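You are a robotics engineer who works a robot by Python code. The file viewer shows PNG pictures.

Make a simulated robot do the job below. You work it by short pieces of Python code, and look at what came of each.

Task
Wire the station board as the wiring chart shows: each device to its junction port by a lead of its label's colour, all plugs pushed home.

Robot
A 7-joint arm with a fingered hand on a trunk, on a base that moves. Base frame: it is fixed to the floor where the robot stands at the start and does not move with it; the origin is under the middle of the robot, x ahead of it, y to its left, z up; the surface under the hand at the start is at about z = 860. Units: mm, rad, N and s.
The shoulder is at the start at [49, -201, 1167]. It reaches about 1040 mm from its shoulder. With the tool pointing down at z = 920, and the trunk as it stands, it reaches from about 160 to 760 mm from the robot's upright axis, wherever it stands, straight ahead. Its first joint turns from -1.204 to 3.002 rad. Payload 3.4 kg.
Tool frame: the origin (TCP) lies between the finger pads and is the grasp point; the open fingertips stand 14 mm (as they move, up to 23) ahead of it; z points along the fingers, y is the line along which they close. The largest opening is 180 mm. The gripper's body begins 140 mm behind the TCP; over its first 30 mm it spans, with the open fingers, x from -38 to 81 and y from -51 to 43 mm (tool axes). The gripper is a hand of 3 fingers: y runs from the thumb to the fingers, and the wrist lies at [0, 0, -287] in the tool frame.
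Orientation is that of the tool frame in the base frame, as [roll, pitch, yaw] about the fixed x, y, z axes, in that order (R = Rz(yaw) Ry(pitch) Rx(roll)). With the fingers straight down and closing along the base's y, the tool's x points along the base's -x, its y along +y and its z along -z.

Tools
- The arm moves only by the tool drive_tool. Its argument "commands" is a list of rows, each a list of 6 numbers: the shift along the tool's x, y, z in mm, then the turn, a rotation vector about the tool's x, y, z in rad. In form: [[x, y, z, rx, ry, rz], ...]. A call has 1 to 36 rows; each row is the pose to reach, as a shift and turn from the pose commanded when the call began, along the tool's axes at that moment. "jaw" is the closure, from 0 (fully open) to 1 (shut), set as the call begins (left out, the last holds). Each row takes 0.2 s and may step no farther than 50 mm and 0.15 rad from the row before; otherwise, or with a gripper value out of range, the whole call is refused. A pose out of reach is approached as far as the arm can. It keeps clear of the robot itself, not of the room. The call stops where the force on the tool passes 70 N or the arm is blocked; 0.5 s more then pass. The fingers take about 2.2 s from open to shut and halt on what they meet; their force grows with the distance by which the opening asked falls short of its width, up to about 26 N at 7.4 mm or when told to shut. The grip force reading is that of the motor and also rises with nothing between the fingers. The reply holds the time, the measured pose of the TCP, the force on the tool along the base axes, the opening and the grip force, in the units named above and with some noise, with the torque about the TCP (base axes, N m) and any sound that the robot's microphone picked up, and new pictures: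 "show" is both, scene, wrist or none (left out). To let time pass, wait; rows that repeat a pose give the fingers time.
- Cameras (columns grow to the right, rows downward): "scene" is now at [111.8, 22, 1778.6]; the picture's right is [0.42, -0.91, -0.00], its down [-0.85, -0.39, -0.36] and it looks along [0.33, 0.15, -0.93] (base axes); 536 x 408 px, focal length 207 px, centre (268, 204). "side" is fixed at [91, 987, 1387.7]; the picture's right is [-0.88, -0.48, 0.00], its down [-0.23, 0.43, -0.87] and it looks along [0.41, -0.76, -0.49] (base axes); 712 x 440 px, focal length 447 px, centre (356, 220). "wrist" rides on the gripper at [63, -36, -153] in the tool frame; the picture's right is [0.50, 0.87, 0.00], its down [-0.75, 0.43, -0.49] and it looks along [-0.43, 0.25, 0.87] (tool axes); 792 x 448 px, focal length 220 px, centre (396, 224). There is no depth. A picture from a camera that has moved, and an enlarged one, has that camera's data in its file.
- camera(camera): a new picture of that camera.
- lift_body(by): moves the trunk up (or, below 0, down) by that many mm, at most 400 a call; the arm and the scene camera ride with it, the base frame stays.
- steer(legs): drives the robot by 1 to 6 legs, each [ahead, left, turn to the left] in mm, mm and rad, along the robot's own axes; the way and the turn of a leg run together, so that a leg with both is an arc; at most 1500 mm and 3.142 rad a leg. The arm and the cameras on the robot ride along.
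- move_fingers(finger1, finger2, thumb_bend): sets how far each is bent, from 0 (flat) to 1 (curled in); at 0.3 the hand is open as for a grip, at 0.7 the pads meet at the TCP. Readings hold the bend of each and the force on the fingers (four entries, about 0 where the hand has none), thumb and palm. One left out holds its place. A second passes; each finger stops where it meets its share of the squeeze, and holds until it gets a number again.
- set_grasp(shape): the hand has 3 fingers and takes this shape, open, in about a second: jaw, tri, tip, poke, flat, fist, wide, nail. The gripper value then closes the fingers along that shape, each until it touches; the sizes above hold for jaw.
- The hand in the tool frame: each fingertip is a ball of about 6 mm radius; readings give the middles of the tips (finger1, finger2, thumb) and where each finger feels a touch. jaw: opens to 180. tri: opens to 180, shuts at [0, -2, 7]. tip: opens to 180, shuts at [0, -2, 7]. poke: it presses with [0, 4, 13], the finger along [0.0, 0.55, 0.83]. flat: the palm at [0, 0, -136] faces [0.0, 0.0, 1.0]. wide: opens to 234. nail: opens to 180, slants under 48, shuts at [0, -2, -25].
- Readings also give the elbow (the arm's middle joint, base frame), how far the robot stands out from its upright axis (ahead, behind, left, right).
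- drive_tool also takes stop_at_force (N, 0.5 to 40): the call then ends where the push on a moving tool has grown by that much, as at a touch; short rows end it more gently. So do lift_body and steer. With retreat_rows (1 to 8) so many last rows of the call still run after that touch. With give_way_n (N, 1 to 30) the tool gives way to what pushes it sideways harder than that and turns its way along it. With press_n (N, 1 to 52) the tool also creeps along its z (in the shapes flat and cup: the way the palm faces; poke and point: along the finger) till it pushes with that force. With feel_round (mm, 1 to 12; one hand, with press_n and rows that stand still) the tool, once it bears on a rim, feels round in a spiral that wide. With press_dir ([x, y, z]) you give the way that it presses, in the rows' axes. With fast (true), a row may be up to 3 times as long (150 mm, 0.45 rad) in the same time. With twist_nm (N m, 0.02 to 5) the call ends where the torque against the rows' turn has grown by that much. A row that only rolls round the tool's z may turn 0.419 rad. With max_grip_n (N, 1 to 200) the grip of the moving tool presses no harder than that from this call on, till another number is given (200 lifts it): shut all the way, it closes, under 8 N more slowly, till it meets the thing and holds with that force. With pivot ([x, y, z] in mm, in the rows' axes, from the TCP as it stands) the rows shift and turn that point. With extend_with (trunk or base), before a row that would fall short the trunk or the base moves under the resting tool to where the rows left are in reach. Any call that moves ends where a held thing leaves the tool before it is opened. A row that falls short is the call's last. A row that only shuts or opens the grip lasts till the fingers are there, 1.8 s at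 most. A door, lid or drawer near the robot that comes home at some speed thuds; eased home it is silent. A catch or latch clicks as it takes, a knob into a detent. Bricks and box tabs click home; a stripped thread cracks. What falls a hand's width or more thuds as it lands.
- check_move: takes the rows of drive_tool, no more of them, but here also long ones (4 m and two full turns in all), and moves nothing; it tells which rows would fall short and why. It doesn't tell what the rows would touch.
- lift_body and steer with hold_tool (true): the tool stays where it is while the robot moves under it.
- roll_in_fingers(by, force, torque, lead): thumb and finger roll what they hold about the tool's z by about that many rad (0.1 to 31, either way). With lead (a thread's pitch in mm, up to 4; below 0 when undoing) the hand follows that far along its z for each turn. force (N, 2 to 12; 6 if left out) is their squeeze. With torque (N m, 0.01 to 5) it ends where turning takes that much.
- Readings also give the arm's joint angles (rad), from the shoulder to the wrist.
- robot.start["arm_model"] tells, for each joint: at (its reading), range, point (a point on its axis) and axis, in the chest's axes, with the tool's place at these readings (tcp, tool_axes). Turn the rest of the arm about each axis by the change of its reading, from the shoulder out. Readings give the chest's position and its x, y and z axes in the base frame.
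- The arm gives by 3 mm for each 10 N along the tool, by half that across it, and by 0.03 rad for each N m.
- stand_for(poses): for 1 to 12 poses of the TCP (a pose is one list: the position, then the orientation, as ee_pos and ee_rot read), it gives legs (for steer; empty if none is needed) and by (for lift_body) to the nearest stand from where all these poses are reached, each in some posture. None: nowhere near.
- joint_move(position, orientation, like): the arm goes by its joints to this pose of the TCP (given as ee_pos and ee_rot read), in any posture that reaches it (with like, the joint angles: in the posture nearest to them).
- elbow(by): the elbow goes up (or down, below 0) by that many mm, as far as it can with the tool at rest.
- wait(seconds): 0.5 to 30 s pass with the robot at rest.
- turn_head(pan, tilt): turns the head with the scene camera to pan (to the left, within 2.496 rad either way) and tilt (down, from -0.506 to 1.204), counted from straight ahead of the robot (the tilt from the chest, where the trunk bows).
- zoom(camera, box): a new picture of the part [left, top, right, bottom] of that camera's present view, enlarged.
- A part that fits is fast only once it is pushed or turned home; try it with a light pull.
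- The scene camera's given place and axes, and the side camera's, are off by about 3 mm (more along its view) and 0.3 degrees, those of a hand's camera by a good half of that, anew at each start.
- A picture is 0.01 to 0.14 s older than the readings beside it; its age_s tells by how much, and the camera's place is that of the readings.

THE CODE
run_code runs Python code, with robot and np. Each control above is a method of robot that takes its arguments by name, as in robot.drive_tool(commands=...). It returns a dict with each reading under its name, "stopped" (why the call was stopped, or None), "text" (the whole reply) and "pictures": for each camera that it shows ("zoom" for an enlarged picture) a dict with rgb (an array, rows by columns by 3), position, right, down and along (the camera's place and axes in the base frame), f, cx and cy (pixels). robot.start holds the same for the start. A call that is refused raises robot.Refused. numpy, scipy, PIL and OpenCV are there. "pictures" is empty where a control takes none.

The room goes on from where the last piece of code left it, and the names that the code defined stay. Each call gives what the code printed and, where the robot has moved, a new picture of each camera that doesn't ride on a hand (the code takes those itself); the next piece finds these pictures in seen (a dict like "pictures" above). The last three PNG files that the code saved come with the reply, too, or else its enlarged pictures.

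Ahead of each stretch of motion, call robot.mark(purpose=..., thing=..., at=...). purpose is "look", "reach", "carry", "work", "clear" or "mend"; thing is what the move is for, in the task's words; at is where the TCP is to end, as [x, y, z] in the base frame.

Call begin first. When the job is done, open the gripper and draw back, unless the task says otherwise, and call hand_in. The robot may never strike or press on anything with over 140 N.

Request:
begin()

```text
The code runs in /workdir/runs/start0.
time: 0.0
ee_pos: [385.7, 218.8, 1099.2]
ee_rot: [3.141, -0.002, 3.141]
force: [0.6, 1.1, 0.1]
moment: [0.02, 0.01, -0.01]
opening: 180.0
grip_force: 0.0
shape: jaw
bend: [0.3, 0.3, 0.3]
finger forces: [0.0, 0.1, 0.0, 0.0, 0.0, 0.1]
fingertips: [[82.8, 47.8, 7.3], [-82.8, 48.2, 7.2], [-0.3, -95.9, 6.7]]
joint angles: [1.798, -0.161, -1.077, 1.738, 1.794, -2.011, 0.41]
elbow: [418.8, -111.3, 1231.8]
trunk travel left (down, up): [-275.0, 267.0]
robot x, y, heading: [-0.8, -2.7, 0.003]
stands out: [491.0, 256.0, 276.0, 269.0]
chest position: [33.3, -0.9, 1168.0]
chest axes: [[0.9951, 0.0001, -0.0991], [0.0, 1.0, 0.0008], [0.0991, -0.0008, 0.9951]]
head pan, tilt: [0.429, 1.201]
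at 0 s; pictures: scene, side
```

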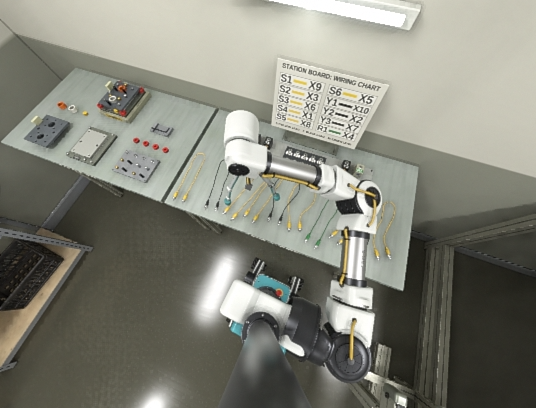

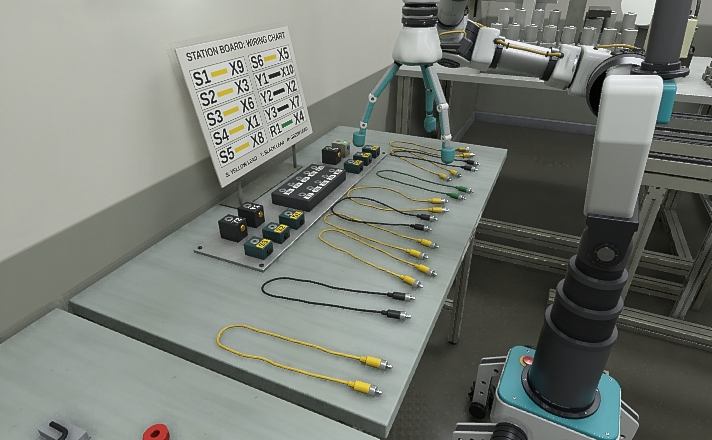

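```python
import json
print({k:(v if k not in('pictures','text') else None) for k,v in robot.start.items()})
from PIL import Image
def save(p,name):
    Image.fromarray(p['rgb']).save(name)
def meta(p): return {k:v for k,v in p.items() if k!='rgb'}
r=robot.zoom(camera='side',box=[165,20,325,190]); save(r['pictures']['zoom'],'a.png'); print(meta(r['pictures']['zoom']), r['pictures']['zoom']['rgb'].shape)
r=robot.zoom(camera='side',box=[190,125,400,275]); save(r['pictures']['zoom'],'b.png')
r=robot.camera(camera='wrist'); save(r['pictures']['wrist'],'c.png'); print(meta(r['pictures']['wrist']))
```

```text
{'stopped': None, 'text': None, 'time': 0.0, 'ee_pos': [385.7, 218.8, 1099.2], 'ee_rot': [3.141, -0.002, 3.141], 'force': [0.6, 1.1, 0.1], 'moment': [0.02, 0.01, -0.01], 'opening': 180.0, 'grip_force': 0.0, 'shape': 'jaw', 'bend': [0.3, 0.3, 0.3], 'finger forces': [0.0, 0.1, 0.0, 0.0, 0.0, 0.1], 'fingertips': [[82.8, 47.8, 7.3], [-82.8, 48.2, 7.2], [-0.3, -95.9, 6.7]], 'joint angles': [1.798, -0.161, -1.077, 1.738, 1.794, -2.011, 0.41], 'elbow': [418.8, -111.3, 1231.8], 'trunk travel left (down, up)': [-275.0, 267.0], 'robot x, y, heading': [-0.8, -2.7, 0.003], 'stands out': [491.0, 256.0, 276.0, 269.0], 'chest position': [33.3, -0.9, 1168.0], 'chest axes': [[0.9951, 0.0001, -0.0991], [0.0, 1.0, 0.0008], [0.0991, -0.0008, 0.9951]], 'head pan, tilt': [0.429, 1.201], 'pictures': None, 'arm_model': {'at': [1.79769, -0.16109, -1.07617, 1.73748, 1.7935, -2.01027, 0.4098], 'range': [[-1.15192, 2.96706], [-0.40143, 2.56563], [-2.56563, 2.56563], [0.03491, 2.51327], [-2.86234, 2.86234], [-2.00713, 2.00713], [-3.00197, 3.00197]], 'point': [[16.0, -125.2, 0.4], [16.0, -200.1, 0.5], [126.9, -181.6, 26.5], [377.9, -110.4, 100.9], [361.3, -6.3, 154.2], [324.8, 220.7, 253.6], [330.4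, 220.7, 198.9]], 'axis': [[-0.0001, -1.0, 0.0008], [0.2283, -0.0007, -0.9736], [0.961, 0.1605, 0.2252], [-0.1268, -0.4679, 0.8746], [-0.4018, 0.8304, 0.386], [0.9125, 0.3984, 0.0929], [0.1016, -0.0007, -0.9948]], 'slides': [False, False, False, False, False, False, False], 'tcp': [354.0, 220.5, -32.1], 'tool_axes': [[-0.9948, 0.0001, -0.1016], [0.0002, 1.0, -0.0007], [0.1016, -0.0007, -0.9948]]}}
{'position': array([  91. ,  987. , 1387.7]), 'right': array([-0.8795, -0.4759,  0.    ]), 'down': array([-0.2349,  0.4341, -0.8697]), 'along': array([ 0.4139, -0.7649, -0.4936]), 'f': 1157.5, 'cx': 643.3, 'cy': 517.6, 'age_s': 0.111} (440, 712, 3)
{'position': array([ 321.1,  183.2, 1253.8]), 'right': array([-0.5005,  0.8658,  0.001 ]), 'down': array([0.7535, 0.435 , 0.4929]), 'along': array([ 0.4262,  0.2475, -0.87  ]), 'f': 220.0, 'cx': 396.0, 'cy': 224.0, 'age_s': 0.106}
at 0 s; pictures: a.png, b.png, c.png
```

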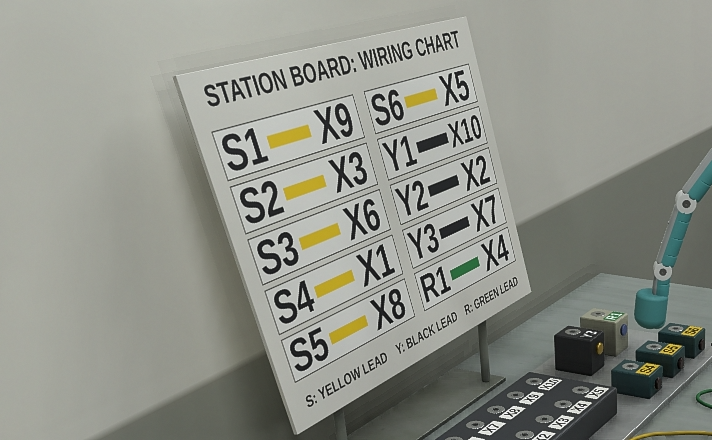

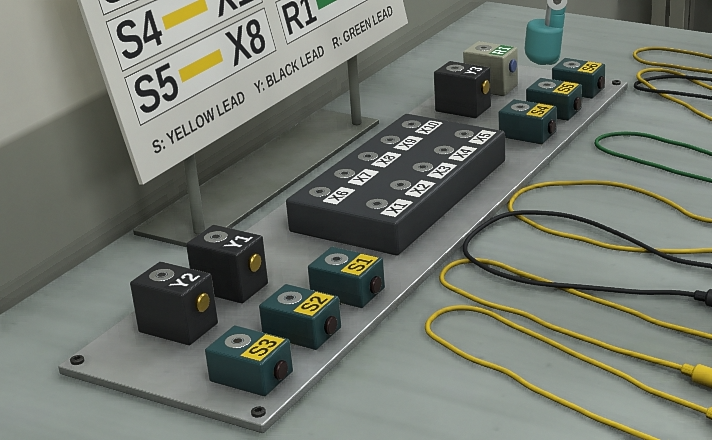

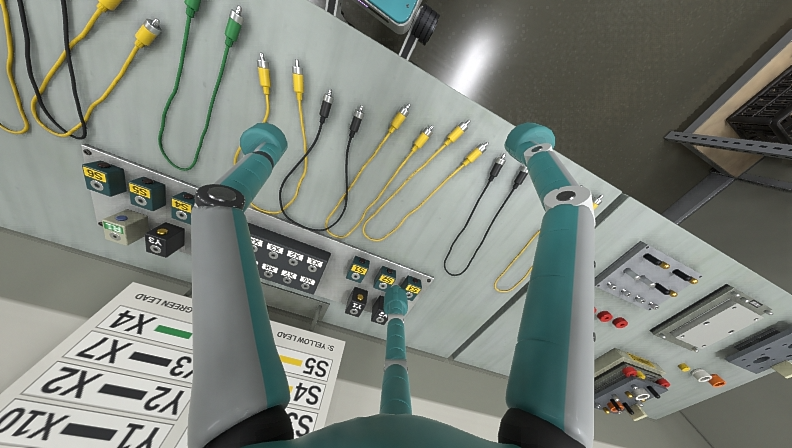

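```python
Z={}
def zoom(cam,box,name):
    r=robot.zoom(camera=cam,box=box); p=r['pictures']['zoom']; save(p,name+'.png'); Z[name]=p; return p
zoom('side',[330,270,450,410],'a')
zoom('side',[300,130,500,290],'b')
p=zoom('scene',[160,130,420,290],'c')
print(meta(p))
```

```text
{'position': array([ 111.8,   22. , 1778.6]), 'right': array([ 0.416 , -0.9094, -0.0021]), 'down': array([-0.8488, -0.3875, -0.3598]), 'along': array([ 0.3263,  0.1514, -0.933 ]), 'f': 426.0, 'cx': 222.6, 'cy': 191.6, 'age_s': 0.088}
at 0 s; pictures: a.png, b.png, c.png
```

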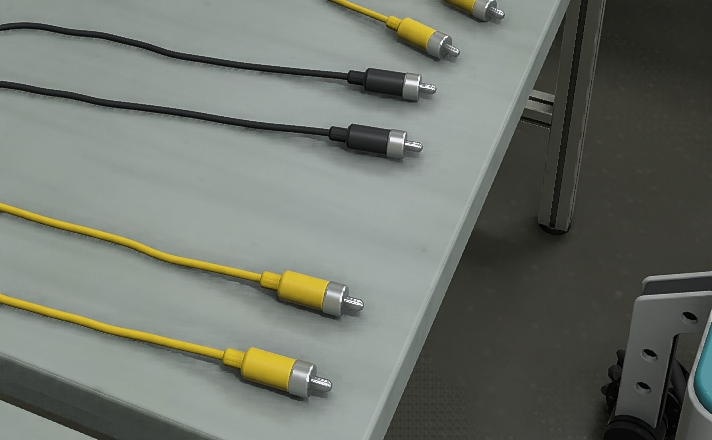

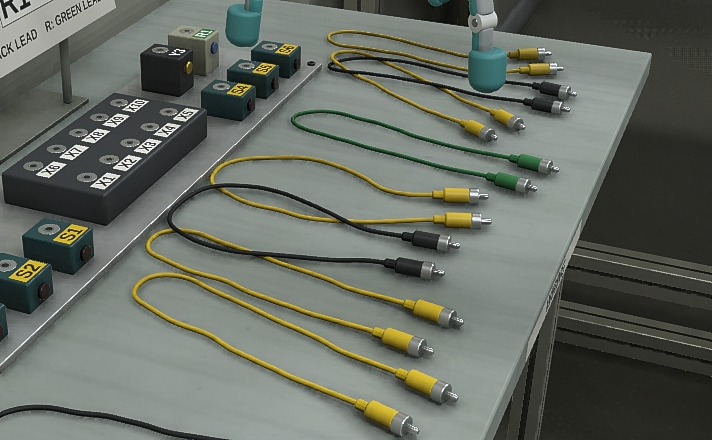

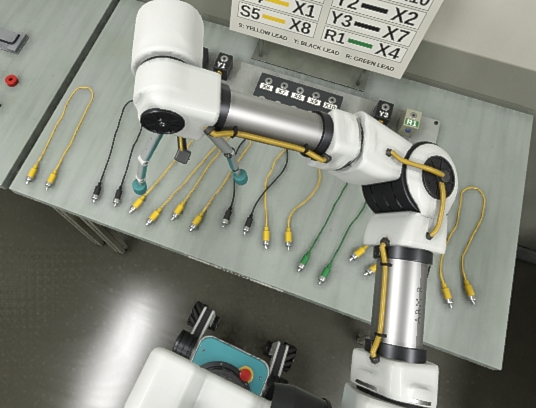

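```python
zoom('wrist',[70,130,230,270],'w1')
zoom('wrist',[235,215,435,335],'w2')
zoom('wrist',[220,30,420,180],'w3')
```

```text
at 0 s; pictures: w1.png, w2.png, w3.png
```

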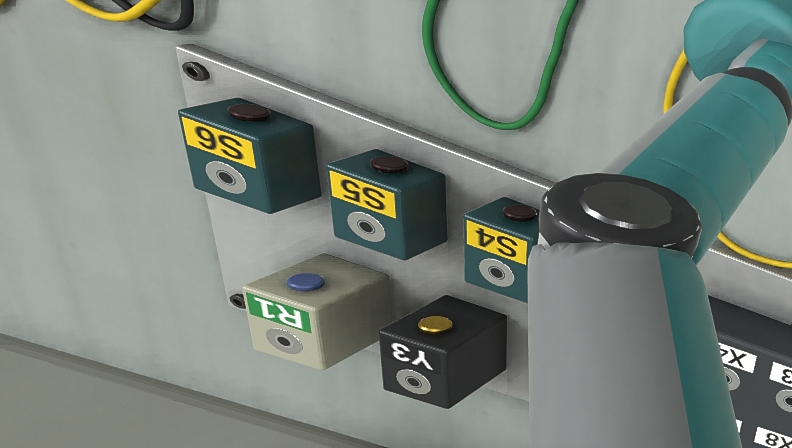

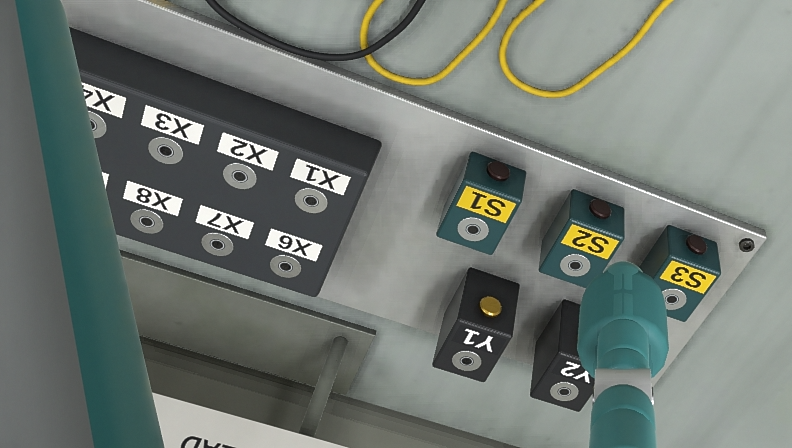

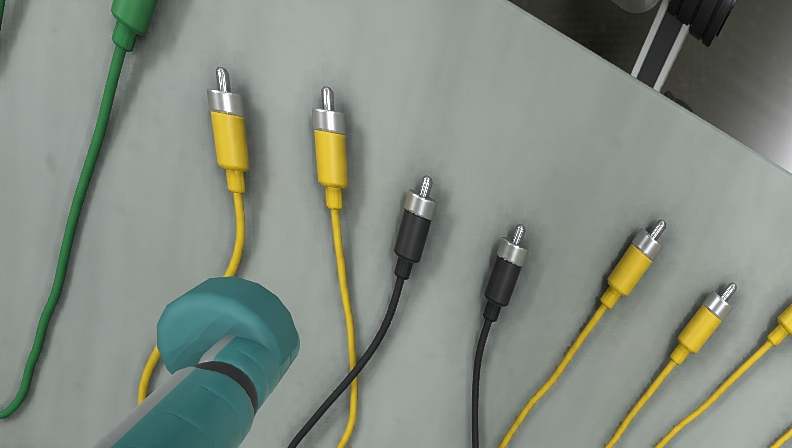

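```python
zoom('side',[330,20,490,180],'s1')
zoom('side',[255,150,374,224],'s2')
zoom('side',[205,195,324,269],'s3')
```

```text
at 0 s; pictures: s1.png, s2.png, s3.png
```

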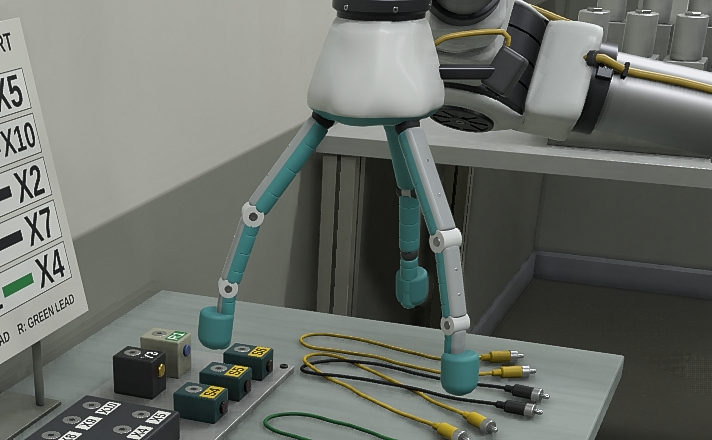

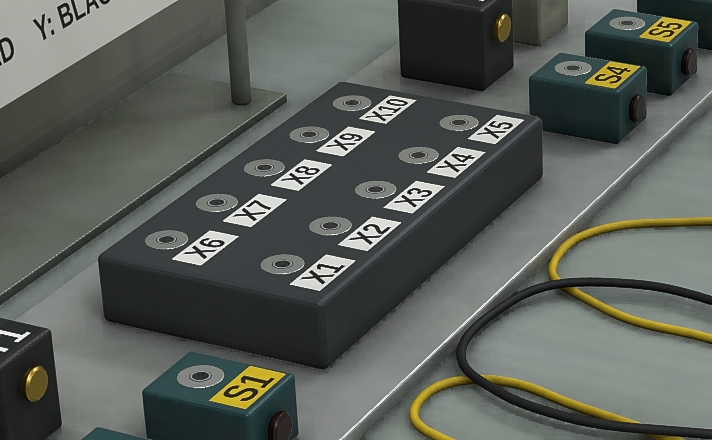

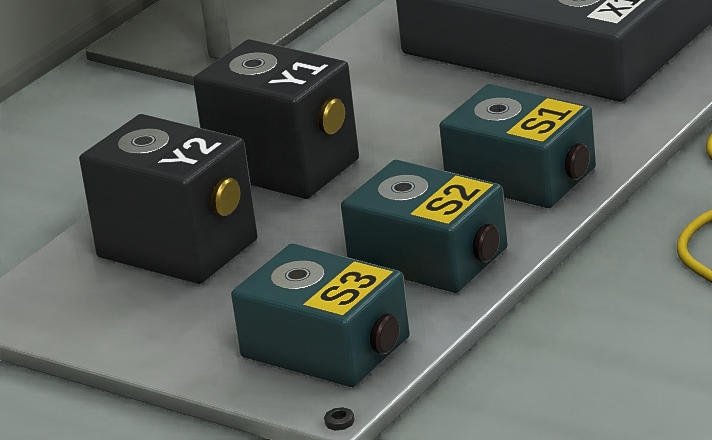

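```python
import numpy as np, cv2
from scipy.spatial.transform import Rotation as Rot
np.set_printoptions(precision=2,suppress=True,linewidth=160)
def ray(p,u,v):
    d=np.array(p['along'])+np.array(p['right'])*(u-p['cx'])/p['f']+np.array(p['down'])*(v-p['cy'])/p['f']
    return np.array(p['position'],float), d/np.linalg.norm(d)
def proj(p,X):
    d=np.array(X,float)-p['position']; z=d@p['along']
    return np.stack([p['cx']+p['f']*(d@p['right'])/z, p['cy']+p['f']*(d@p['down'])/z],-1)
def onz(p,u,v,z):
    o,d=ray(p,u,v); return o+d*(z-o[2])/d[2]
def tri(*obs):
    A=np.zeros((3,3));b=np.zeros(3);rs=[]
    for p,u,v in obs:
        o,d=ray(p,u,v); M=np.eye(3)-np.outer(d,d); A+=M;b+=M@o; rs.append((o,M))
    X=np.linalg.solve(A,b); return X,[round(float(np.linalg.norm(M@(X-o))),2) for o,M in rs]
for n,a,b in [('X1',('w2',311,200),('s2',282,264)),('X2',('w2',240,176),('s2',330,225.5)),('X3',('w2',166,150),('s2',375,189)),
 ('X6',('w2',286,266),('s2',166,239)),('X7',('w2',217,244),('s2',217,202)),('X8',('w2',146,221),('s2',264,167)),
 ('S1',('w2',472,229),('s3',497,108)),('S2',('w2',575,265),('s3',402,187)),('S3',('w2',672,299),('s3',297,274)),
 ('Y1',('w2',466,361),('s3',253,63)),('Y2',('w2',564,391),('s3',143,140)),('S4',('w1',496,272),('s2',572,68)),('S5',('w1',366,227),('s2',626,22))]:
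    print(n,*tri((Z[a[0]],a[1],a[2]),(Z[b[0]],b[1],b[2])))
for n,a,b in [('tipY',('w3',222,68),('b',490,195)),('tipY2',('w3',327,87),('b',491,221)),('tipB',('w3',427,176),('b',459,244)),('tipB2',('w3',521,225),('b',444,274)),('tipY3',('w3',663,220),('b',463,324)),
 ('backY',('w3',237,192),('b',433,194)),('backY2',('w3',334,208),('b',433,219)),('backB',('w3',401,277),('b',401,237)),('backB2',('w3',490,320),('b',385,264)),('backY3',('w3',606,305),('b',404,303))]:
    print(n,*tri((Z[a[0]],a[1],a[2]),(Z[b[0]],b[1],b[2])))
print(robot.start['text'])
```

```text
X1 [673.81 186.03 901.74] [0.84, 0.84]
X2 [676.28 146.7  902.24] [0.78, 0.78]
X3 [678.94 107.07 902.34] [1.05, 1.05]
X6 [729.34 190.31 902.02] [0.98, 0.98]
X7 [732.08 150.23 902.15] [0.85, 0.85]
X8 [735.15 110.37 902.06] [0.98, 0.98]
S1 [652.21 273.79 897.49] [0.63, 0.63]
S2 [647.56 338.8  897.3 ] [0.52, 0.52]
S3 [642.76 403.57 897.38] [0.43, 0.43]
Y1 [737.56 312.05 913.37] [0.5, 0.5]
Y2 [732.86 377.78 913.18] [0.7, 0.7]
S4 [674.83 -62.36 898.82] [1.16, 1.16]
S5 [ 678.45 -125.02  900.33] [1.3, 1.3]
tipY [363.83  -4.54 874.39] [1.25, 1.25]
tipY2 [347.51  38.84 872.07] [0.4, 0.4]
tipB [357.72  92.95 872.82] [0.05, 0.05]
tipB2 [353.55 142.02 870.07] [0.5, 0.5]
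tipY3 [315.22 204.16 868.63] [0.35, 0.35]
backY [411.43  12.75 871.62] [0.51, 0.51]
backY2 [394.53  56.69 870.48] [0.11, 0.11]
backB [408.51  97.03 868.18] [0.06, 0.06]
backB2 [403.69 147.04 868.33] [0.7, 0.7]
backY3 [365.59 198.72 869.6 ] [0.03, 0.03]
time: 0.0
ee_pos: [385.7, 218.8, 1099.2]
ee_rot: [3.141, -0.002, 3.141]
force: [0.6, 1.1, 0.1]
moment: [0.02, 0.01, -0.01]
opening: 180.0
grip_force: 0.0
shape: jaw
bend: [0.3, 0.3, 0.3]
finger forces: [0.0, 0.1, 0.0, 0.0, 0.0, 0.1]
fingertips: [[82.8, 47.8, 7.3], [-82.8, 48.2, 7.2], [-0.3, -95.9, 6.7]]
joint angles: [1.798, -0.161, -1.077, 1.738, 1.794, -2.011, 0.41]
elbow: [418.8, -111.3, 1231.8]
trunk travel left (down, up): [-275.0, 267.0]
robot x, y, heading: [-0.8, -2.7, 0.003]
stands out: [491.0, 256.0, 276.0, 269.0]
chest position: [33.3, -0.9, 1168.0]
chest axes: [[0.9951, 0.0001, -0.0991], [0.0, 1.0, 0.0008], [0.0991, -0.0008, 0.9951]]
head pan, tilt: [0.429, 1.201]
at 0 s; pictures: none, as the robot has not moved
```

```python
zoom('side',[345,100,464,174],'f1')
zoom('wrist',[200,105,332,180],'f2')
zoom('wrist',[470,105,602,180],'f3')
def Rof(r): return Rot.from_euler('xyz',r['ee_rot']).as_matrix()
r=robot.start
for t in r['fingertips']:
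    X=np.array(r['ee_pos'])+Rof(r)@t
    print(X,[proj(Z[k],X) for k in('f1','f2','f3','w2')])
```

```text
[ 302.91  266.65 1092.09] [array([597.74, 356.33]), array([1867.25,  222.16]), array([254.45, 222.16]), array([1057.93, -271.81])]
[ 468.51  266.96 1091.86] [array([100.78, 264.76]), array([1164.14, 1107.16]), array([-448.66, 1107.16]), array([618.48, 281.33])]
[ 385.93  122.9  1092.44] [array([502.29, 176.41]), array([444.41, 222.23]), array([-1168.39,   222.23]), array([ 168.63, -271.77])]
at 0 s; pictures: f1.png, f2.png, f3.png
```

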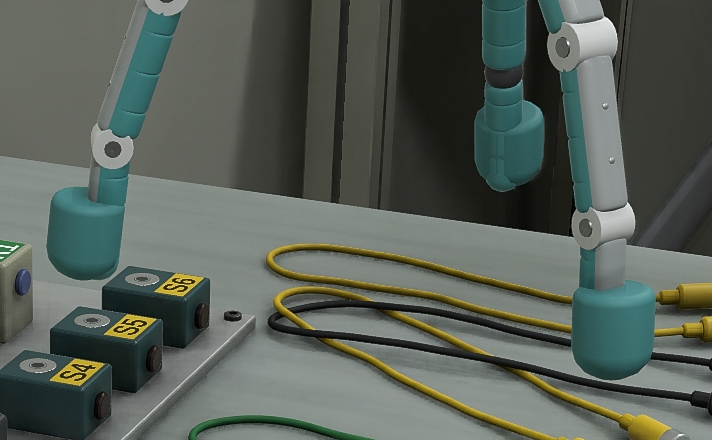

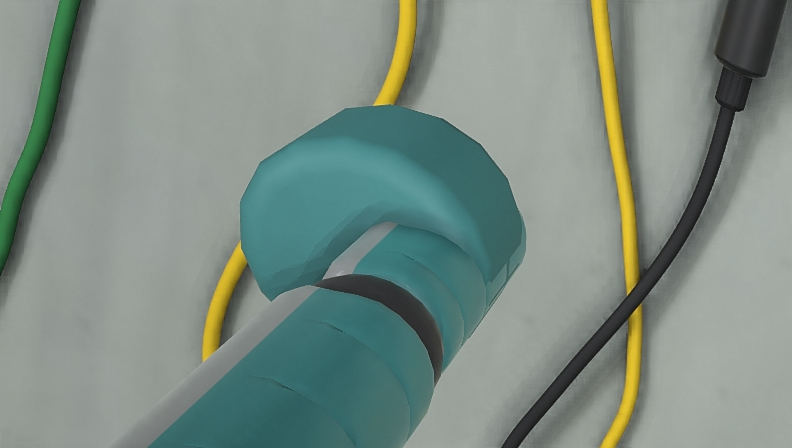

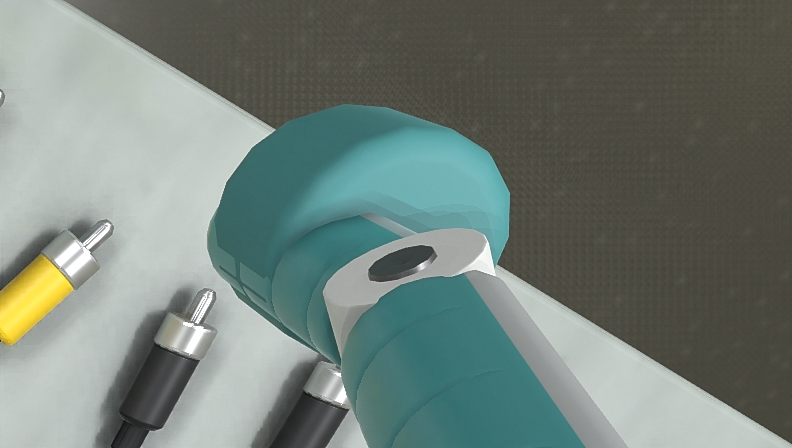

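```python
import time
from PIL import ImageDraw
def tiles(cam,boxes):
    return [robot.zoom(camera=cam,box=[int(v) for v in b])['pictures']['zoom'] for b in boxes]
def topdown(ps,z,x0,x1,y0,y1,s=1.0,grid=100):
    # picture: up=+x, left=+y
    xs=np.arange(x1,x0,-1/s); ys=np.arange(y1,y0,-1/s)
    X=np.stack(np.broadcast_arrays(xs[:,None],ys[None,:],z),-1).astype(float)
    out=np.zeros(X.shape,np.uint8)
    for p in ps:
        uv=proj(p,X).astype(np.float32); h,w=p['rgb'].shape[:2]
        ok=(uv[...,0]>1)&(uv[...,0]<w-2)&(uv[...,1]>1)&(uv[...,1]<h-2)&((X-p['position'])@p['along']>0)
        im=cv2.remap(np.ascontiguousarray(p['rgb']),uv[...,0]-.5,uv[...,1]-.5,cv2.INTER_LINEAR); out[ok]=im[ok]
    im=Image.fromarray(out); d=ImageDraw.Draw(im)
    if grid:
        for x in np.arange(np.ceil(x0/grid)*grid,x1,grid):
            for y in np.arange(np.ceil(y0/grid)*grid,y1,grid):
                u,v=(y1-y)*s,(x1-x)*s; d.line([u-3,v,u+3,v],fill='red'); d.line([u,v-3,u,v+3],fill='red')
            d.text((2,(x1-x)*s-5),str(int(x)),fill='red')
        for y in np.arange(np.ceil(y0/grid)*grid,y1,grid): d.text(((y1-y)*s-8,2),str(int(y)),fill='red')
    return im
ps=[robot.camera(camera='side')['pictures']['side']]+tiles('side',[[u,v,u+178,v+110] for u in(160,330) for v in(110,210,310)])
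topdown(ps,865,200,950,-650,800,1.0).save('m1.png')
ps=[robot.camera(camera='scene')['pictures']['scene']]+tiles('scene',[[u,v,u+134,v+102] for u in(160,290) for v in(100,195)])
topdown(ps,865,200,950,-650,800,1.0).save('m2.png')
ps=[robot.camera(camera='wrist')['pictures']['wrist']]+tiles('wrist',[[u,v,u+264,v+150] for u in(0,200,400) for v in(0,140)])
topdown(ps,865,200,950,-650,800,1.0).save('m3.png')
```

```text
at 0 s; pictures: m1.png, m2.png, m3.png
```

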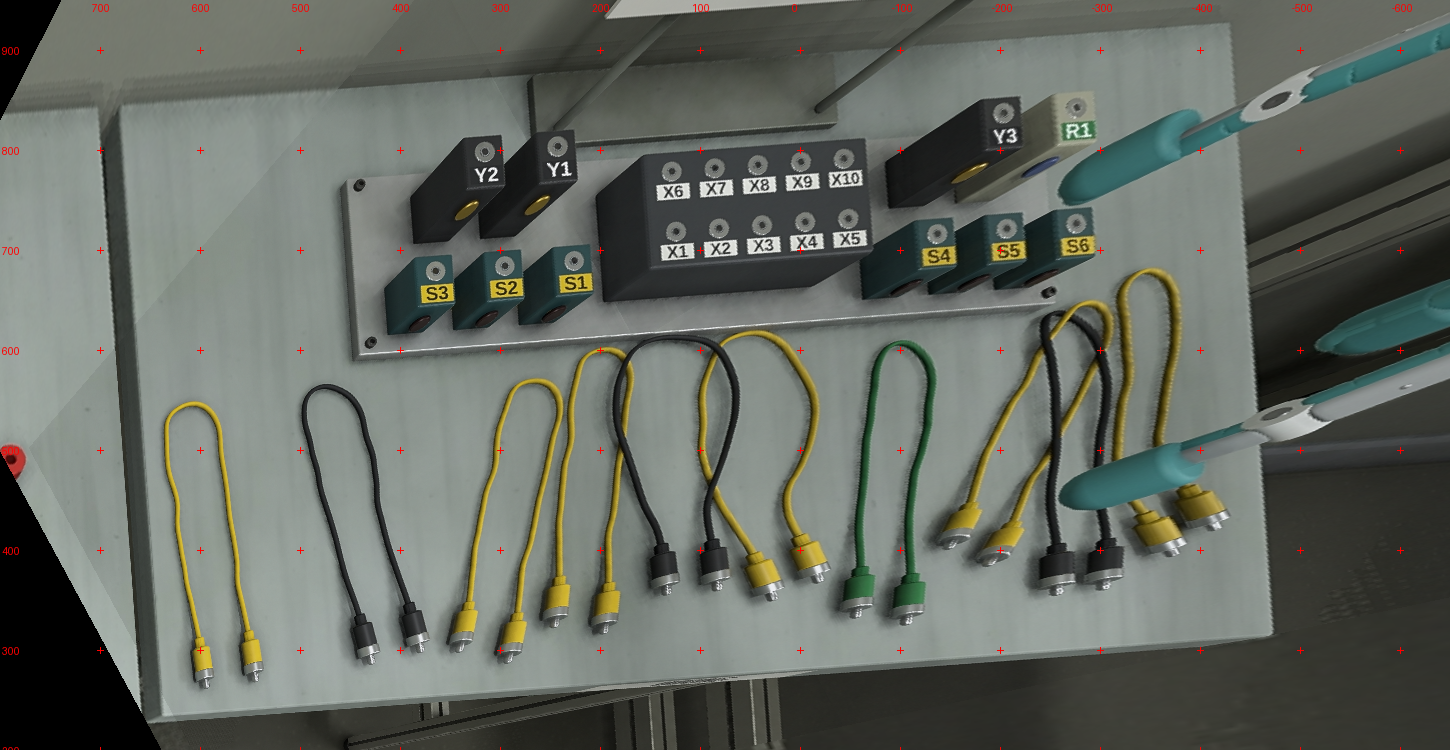

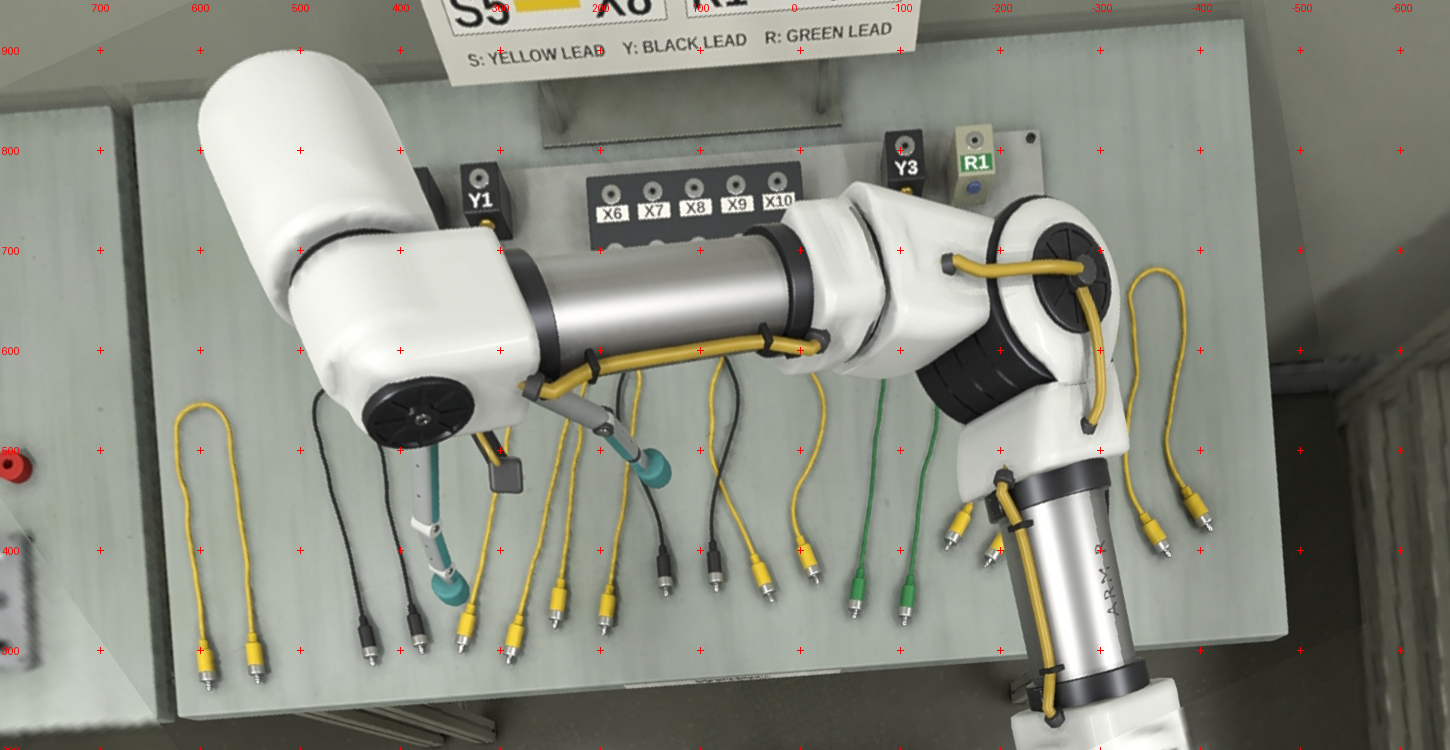

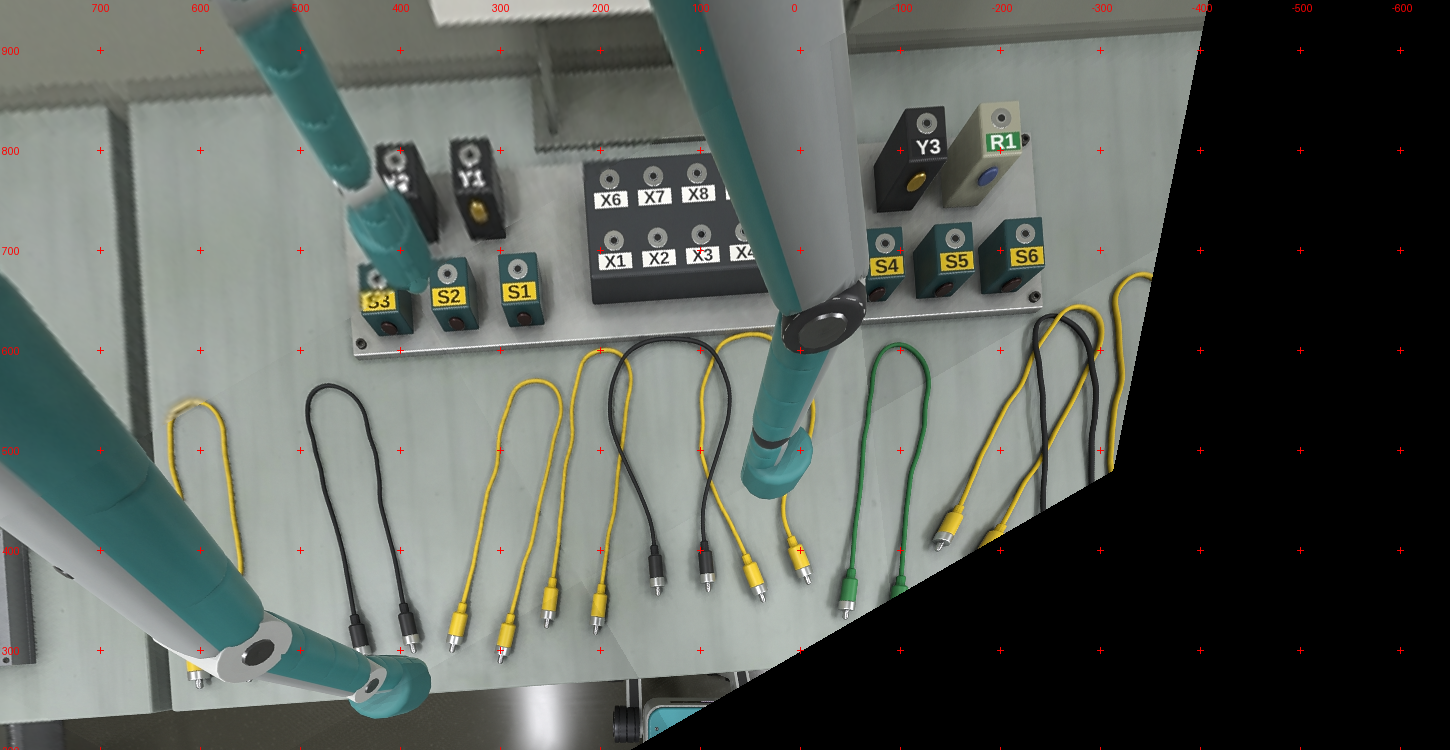

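```python
AM=robot.start['arm_model']
q0=np.array(AM['at']); PT=np.array(AM['point']); AX=np.array(AM['axis']); AX/=np.linalg.norm(AX,axis=1)[:,None]; RNG=np.array(AM['range'])
T0=np.array(AM['tcp']); R0=np.array(AM['tool_axes']).T
def fk(q,full=False):
    R=np.eye(3); t=np.zeros(3); pts=[];axs=[]
    for i in range(7):
        pts.append(R@PT[i]+t); axs.append(R@AX[i])
        Ri=Rot.from_rotvec(AX[i]*(q[i]-q0[i])).as_matrix()
        t=t+R@(PT[i]-Ri@PT[i]); R=R@Ri
    return (R@T0+t,R@R0,np.array(pts),np.array(axs)) if full else (R@T0+t,R@R0)
def chest(r): return np.array(r['chest position']),np.array(r['chest axes']).T
cp,cR=chest(robot.start)
p,R=fk(q0); print(cp+cR@p, cR@R)
print(np.linalg.norm(PT[3]-PT[1]),np.linalg.norm(PT[5]-PT[3]),np.linalg.norm(PT[5]-T0))
for i in range(7): print(i,fk(np.zeros(7),True)[2][i],fk(np.zeros(7),True)[3][i])
print(fk(np.zeros(7)))
a=zoom('side',[165,20,325,190],'ch1'); b=zoom('scene',[255,50,405,160],'ch2')
zoom('side',[385,130,504,204],'ch3')
```

```text
[ 382.38  219.66 1101.15] [[-1.  0.  0.]
 [ 0.  1.  0.]
 [-0.  0. -1.]]
386.1319204624243 368.4618162035247 287.1883876482474
0 [  16.  -125.2    0.4] [-0. -1.  0.]
1 [  16.03 -200.1     0.44] [-1.  0. -0.]
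2 [  16.43 -200.21 -114.96] [ 0. -0. -1.]
3 [  49.49 -200.35 -384.24] [-0. -1.  0.]
4 [  17.81 -200.45 -498.04] [ 0. -0. -1.]
5 [  18.63 -266.99 -739.52] [-0. -1.  0.]
6 [  18.85 -267.06 -794.5 ] [ 0. -0. -1.]
(array([   19.62,  -267.23, -1026.7 ]), array([[ 0.,  1.,  0.],
       [ 1., -0., -0.],
       [-0.,  0., -1.]]))
at 0 s; pictures: ch1.png, ch2.png, ch3.png
```

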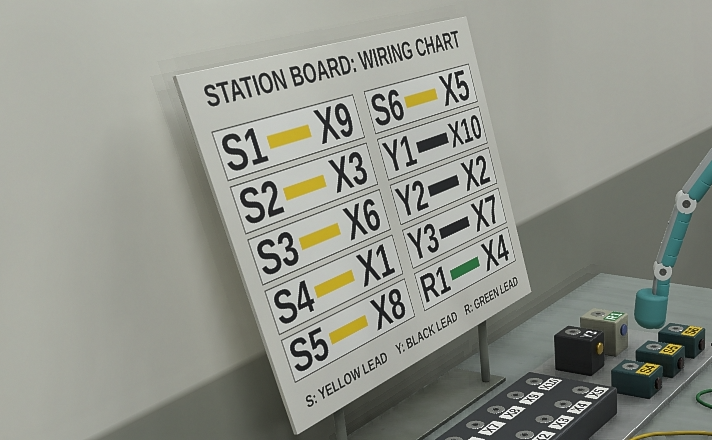

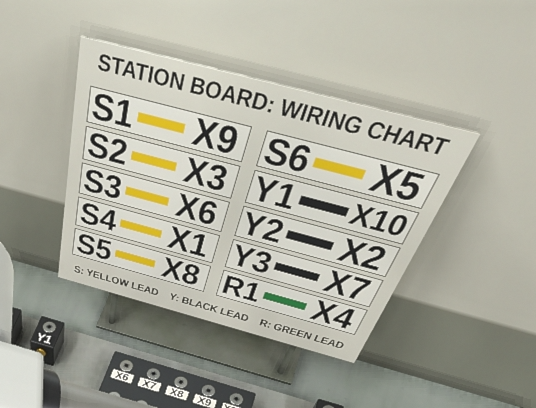

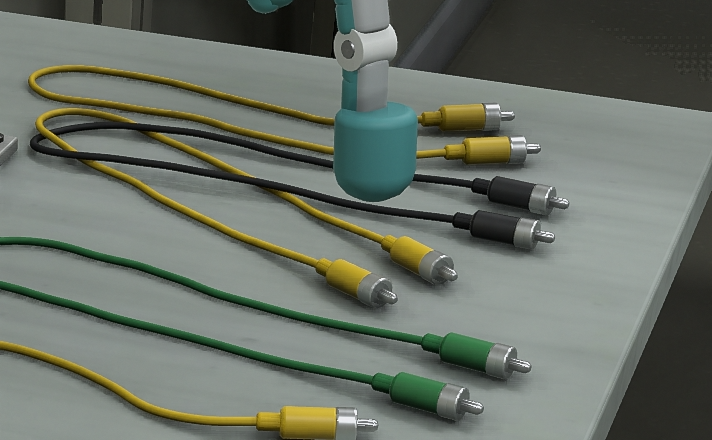

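```python
for s,t in [((176,76),(81,36)),((466,17),(480,132)),((294,433),(59,276)),((531,291),(356,361))]:
    print(tri((Z['ch1'],*s),(Z['ch2'],*t)))
from scipy.optimize import least_squares
UP=np.array([0,0,1.])
def Rpick(az,al):
    # az: azimuth of plug's tip direction, al: angle between plug axis and tool z
    d=np.array([np.cos(az),np.sin(az),0]); z=np.cos(al)*d-np.sin(al)*UP; y=-np.sin(al)*d-np.cos(al)*UP
    return np.stack([np.cross(y,z),y,z],1)
def Rins(az,al):
    # az: azimuth toward which the thumb side points
    h=np.array([np.cos(az),np.sin(az),0]); z=-np.cos(al)*UP-np.sin(al)*h; y=np.sin(al)*UP-np.cos(al)*h
    return np.stack([np.cross(y,z),y,z],1)
def ik(p,R,cp,cR,qi,w=0.0,mar=0.03):
    pc=cR.T@(np.array(p)-cp); Rc=cR.T@R
    def f(q):
        a,b=fk(q); return np.r_[(a-pc),200*Rot.from_matrix(b@Rc.T).as_rotvec(),w*(q-qi)]
    s=least_squares(f,np.clip(qi,RNG[:,0]+mar+1e-3,RNG[:,1]-mar-1e-3),bounds=(RNG[:,0]+mar,RNG[:,1]-mar),max_nfev=60)
    return s.x,np.linalg.norm(s.fun[:6])
D=np.radians
def marg(q): return np.min(np.minimum(q-RNG[:,0],RNG[:,1]-q))
def best(p,R,cp,cR,n=6,seed=0):
    rg=np.random.default_rng(seed); out=[]
    for i in range(n):
        qi=q0 if i==0 else RNG.mean(1)+rg.uniform(-.35,.35,7)*(RNG[:,1]-RNG[:,0])
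        q,e=ik(p,R,cp,cR,qi,0.3)
        if e<1: out.append(q)
    return out
t0=time.time()
for dz in (100,250):
  for y in (-400,-200,0,150):
    c=cp+[0,0,dz]
    o=best([380,y,870],Rpick(D(180),D(35)),c,cR,n=4)
    print(dz,y,[ (np.round(q,2).tolist(), np.round(c+cR@fk(q,True)[2][3]).tolist()) for q in o[:2]])
print(time.time()-t0)
```

```text
(array([ 860.12,  325.03, 1242.11]), [0.72, 0.72])
(array([ 891.19,  -95.12, 1243.57]), [0.51, 0.51])
(array([800.86, 319.61, 947.26]), [1.96, 1.96])
(array([ 830.81, -103.2 ,  949.23]), [0.27, 0.27])
100 -400 [([1.49, 0.91, -1.85, 1.44, 2.0, -1.98, 0.55], [304.0, -486.0, 1212.0]), ([1.23, -0.27, 1.56, 1.05, -1.95, -1.94, -0.86], [394.0, -129.0, 1107.0])]
100 -200 [([1.29, 0.69, -1.51, 1.58, 2.06, -1.98, 1.01], [345.0, -421.0, 1152.0]), ([1.5, 0.63, -2.04, 1.23, -1.0, 1.82, -2.62], [371.0, -403.0, 1199.0])]
100 0 [([1.26, 0.3, -1.46, 1.42, 2.08, -1.9, 1.24], [398.0, -283.0, 1122.0]), ([1.45, 0.24, -1.99, 1.08, -0.85, 1.75, -2.4], [418.0, -266.0, 1172.0])]
100 150 [([1.23, -0.09, -1.38, 1.06, 1.98, -1.93, 1.27], [396.0, -136.0, 1111.0]), ([1.41, -0.14, -2.05, 0.7, -0.71, 1.78, -2.38], [410.0, -118.0, 1156.0])]
250 -400 [([1.09, 0.7, -1.57, 1.03, 1.7, -1.93, 0.36], [313.0, -424.0, 1244.0]), ([1.25, -0.04, 2.25, 0.64, -2.39, -1.68, -0.44], [394.0, -209.0, 1243.0])]
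250 -200 [([1.04, 0.51, -1.47, 1.23, 1.77, -1.91, 0.77], [336.0, -361.0, 1214.0]), ([1.22, 0.45, -2.0, 0.82, -1.11, 1.75, -2.83], [368.0, -342.0, 1250.0])]
250 0 [([1.04, 0.13, -1.44, 1.03, 1.77, -1.88, 0.95], [364.0, -218.0, 1193.0]), ([1.21, 0.05, -2.12, 0.61, -0.88, 1.72, -2.67], [389.0, -194.0, 1232.0])]
250 150 []
3.5332436561584473
at 0 s; pictures: none, as the robot has not moved
```

```python
from scipy.spatial.transform import Slerp
S={'r':robot.start}
def pose(r=None):
    r=r or S['r']; return np.array(r['ee_pos'],float),Rof(r)
def rel(p,R,base=None):
    p0,Rb=base or pose(); return list(np.r_[Rb.T@(np.array(p)-p0),Rot.from_matrix(Rb.T@R).as_rotvec()])
def eul(R): return Rot.from_matrix(R).as_euler('xyz')
for al in (35,45):
  for y in (-370,-80):
    R=Rpick(D(180),D(al))
    print(al,y,robot.check_move(commands=[rel([380,y,950],R),rel([380,y,870],R)])['text'])
poses=[[*p,*eul(R)] for p,R in [([430,-390,870],Rpick(D(200),D(40))),([360,-57,870],Rpick(D(175),D(40))),([684,26,925],Rins(D(184),D(28))),([766,-160,935],Rins(D(184),D(28))),([683,-192,920],Rins(D(184),D(28)))]]
print(robot.stand_for(poses=poses)['text'])
def bestm(p,R,cp,cR,qi):
    pc=cR.T@(np.array(p)-cp); Rc=cR.T@R
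    mid=RNG.mean(1); hw=(RNG[:,1]-RNG[:,0])/2
    def f(q):
        a,b=fk(q); return np.r_[(a-pc),200*Rot.from_matrix(b@Rc.T).as_rotvec(),1.5*np.exp(-(hw-np.abs(q-mid))/0.25)]
    s=least_squares(f,qi,max_nfev=80); return s.x,np.linalg.norm(s.fun[:6])
qa=np.array([1.2,.5,-1.5,1.2,1.9,-1.8,.8])
for dz in (100,180,260):
  for dx in (0,60):
    for y in (-420,-200,20):
      q,e=bestm([380,y,870],Rpick(D(180),D(40)),cp+[dx,0,dz],cR,qa); print(dz,dx,y,q,round(e,2),round(marg(q),2))
```

```text
35 -370 every row is in reach
fingertips at the last pose, as now bent (base frame): [[401.0, -286.0, 828.0], [401.0, -452.0, 829.0], [318.0, -369.0, 946.0]]
35 -80 every row is in reach
fingertips at the last pose, as now bent (base frame): [[401.0, 4.0, 828.0], [401.0, -162.0, 828.0], [318.0, -79.0, 946.0]]
45 -370 every row is in reach
fingertips at the last pose, as now bent (base frame): [[408.0, -286.0, 833.0], [409.0, -452.0, 833.0], [306.0, -369.0, 935.0]]
45 -80 every row is in reach
fingertips at the last pose, as now bent (base frame): [[408.0, 4.0, 833.0], [408.0, -162.0, 833.0], [306.0, -79.0, 934.0]]
legs: []
by: 0.0
100 0 -420 [ 1.75  0.9  -2.22  1.49  2.1  -1.77  0.45] 0.01 0.24
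100 0 -200 [ 1.69  0.63 -2.08  1.65  2.26 -1.62  0.85] 0.0 0.38
100 0 20 [ 1.57  0.23 -1.88  1.46  2.33 -1.58  1.11] 0.0 0.43
100 60 -420 [ 1.76  1.07 -2.2   1.73  2.03 -1.75  0.56] 0.0 0.25
100 60 -200 [ 1.67  0.75 -2.04  1.88  2.2  -1.57  0.98] 0.0 0.44
100 60 20 [ 1.54  0.31 -1.85  1.7   2.27 -1.49  1.26] 0.0 0.52
180 0 -420 [ 1.54  0.83 -2.15  1.34  2.03 -1.69  0.39] 0.0 0.31
180 0 -200 [ 1.52  0.58 -2.04  1.52  2.16 -1.58  0.79] 0.0 0.42
180 0 20 [ 1.43  0.17 -1.91  1.31  2.23 -1.55  1.02] 0.0 0.45
180 60 -420 [ 1.53  0.99 -2.11  1.59  1.95 -1.66  0.51] 0.0 0.35
180 60 -200 [ 1.48  0.7  -2.01  1.75  2.08 -1.53  0.93] 0.0 0.48
180 60 20 [ 1.4   0.26 -1.88  1.57  2.16 -1.46  1.18] 0.0 0.54
260 0 -420 [ 1.33  0.71 -2.08  1.1   1.99 -1.64  0.3 ] 0.0 0.37
260 0 -200 [ 1.35  0.5  -2.01  1.31  2.07 -1.55  0.71] 0.0 0.45
260 0 20 [ 1.28  0.08 -1.91  1.08  2.13 -1.56  0.91] 0.0 0.45
260 60 -420 [ 1.32  0.88 -2.04  1.39  1.9  -1.59  0.43] 0.0 0.42
260 60 -200 [ 1.31  0.62 -1.97  1.57  1.98 -1.49  0.84] 0.0 0.51
260 60 20 [ 1.25  0.2  -1.89  1.37  2.06 -1.46  1.07] 0.0 0.54
at 0 s; pictures: scene, side
```

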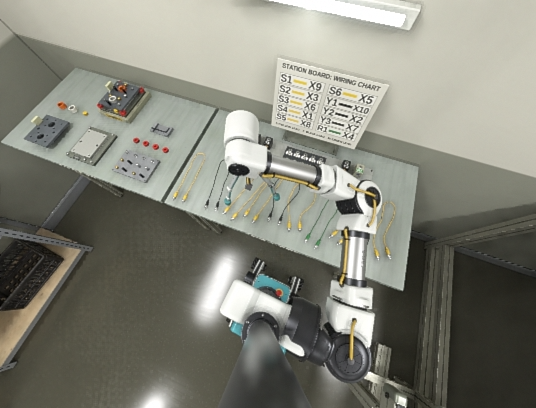

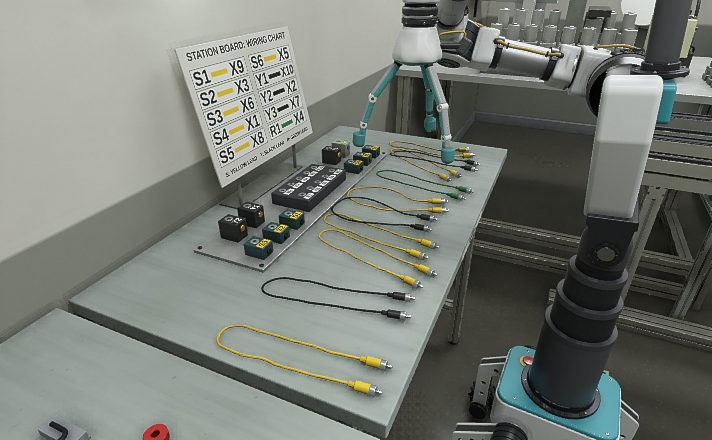

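```python
def zat(cam,X,n=6,ref=None):
    ref=ref or robot.camera(camera=cam)['pictures'][cam]
    h,w=ref['rgb'].shape[:2]; u,v=proj(ref,X); bw,bh=w/n,h/n
    l=int(round(np.clip(u-bw/2,0,w-bw))); t=int(round(np.clip(v-bh/2,0,h-bh)))
    return robot.zoom(camera=cam,box=[l,t,min(w,l+int(round(bw))),min(h,t+int(round(bh)))])['pictures']['zoom']
p=zat('wrist',[340,201,868]); Z['pw']=p; save(p,'a.png')
topdown([p],868,305,385,170,230,10,grid=10).save('b.png')
p=zat('side',[340,201,868]); Z['ps']=p; save(p,'c.png')
```

```text
at 0 s; pictures: a.png, b.png, c.png
```

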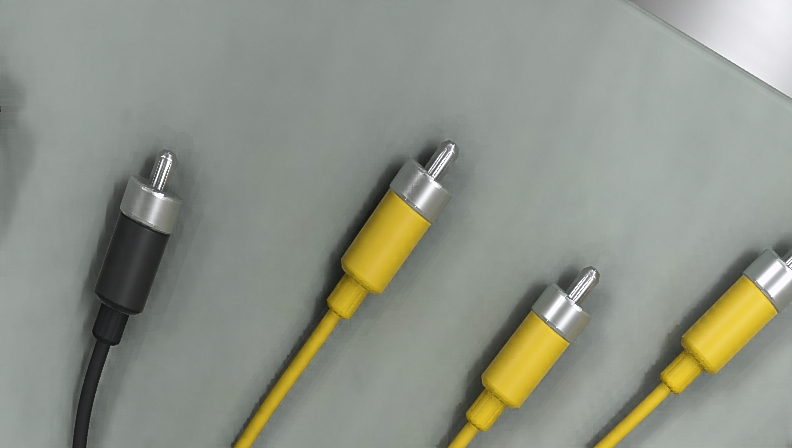

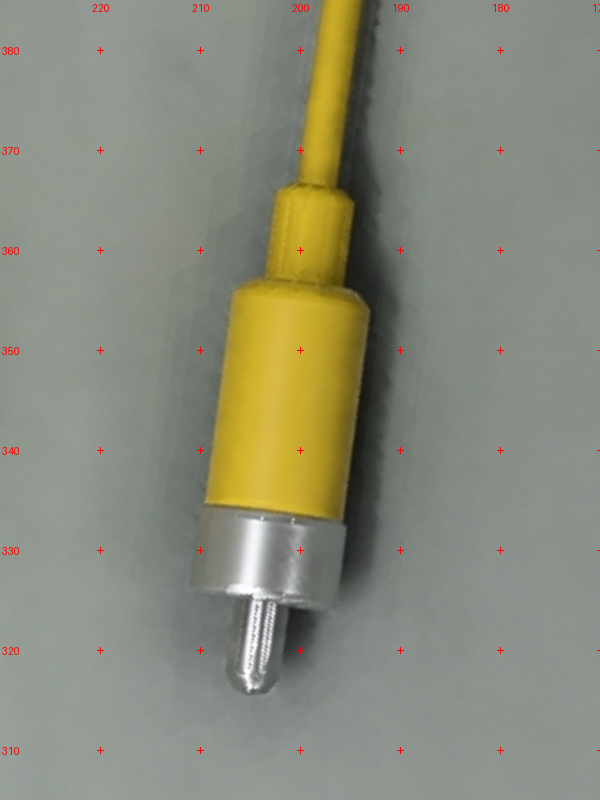

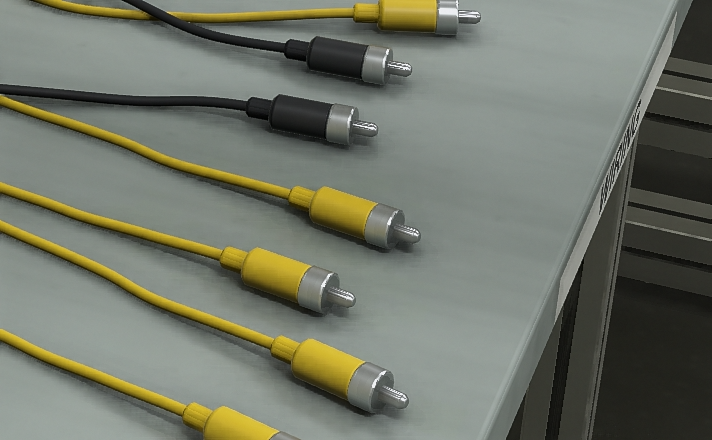

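```python
def td(cam,X,half=40,z=868,s=8,n=6,grid=10):
    p=zat(cam,[X[0],X[1],z],n); return topdown([p],z,X[0]-half,X[0]+half,X[1]-half,X[1]+half,s,grid=grid),p
def hcat(ims,name):
    W=sum(i.size[0] for i in ims);H=max(i.size[1] for i in ims); o=Image.new('RGB',(W,H)); x=0
    for i in ims: o.paste(i,(x,0)); x+=i.size[0]
    o.save(name)
a,pa=td('scene',[430,-370],60,s=6,grid=20); b,pb=td('side',[430,-370],60,s=6,grid=20); hcat([a,b],'a.png')
p=zat('scene',[270,70,850],4); save(p,'b.png')
```

```text
at 0 s; pictures: a.png, b.png
```

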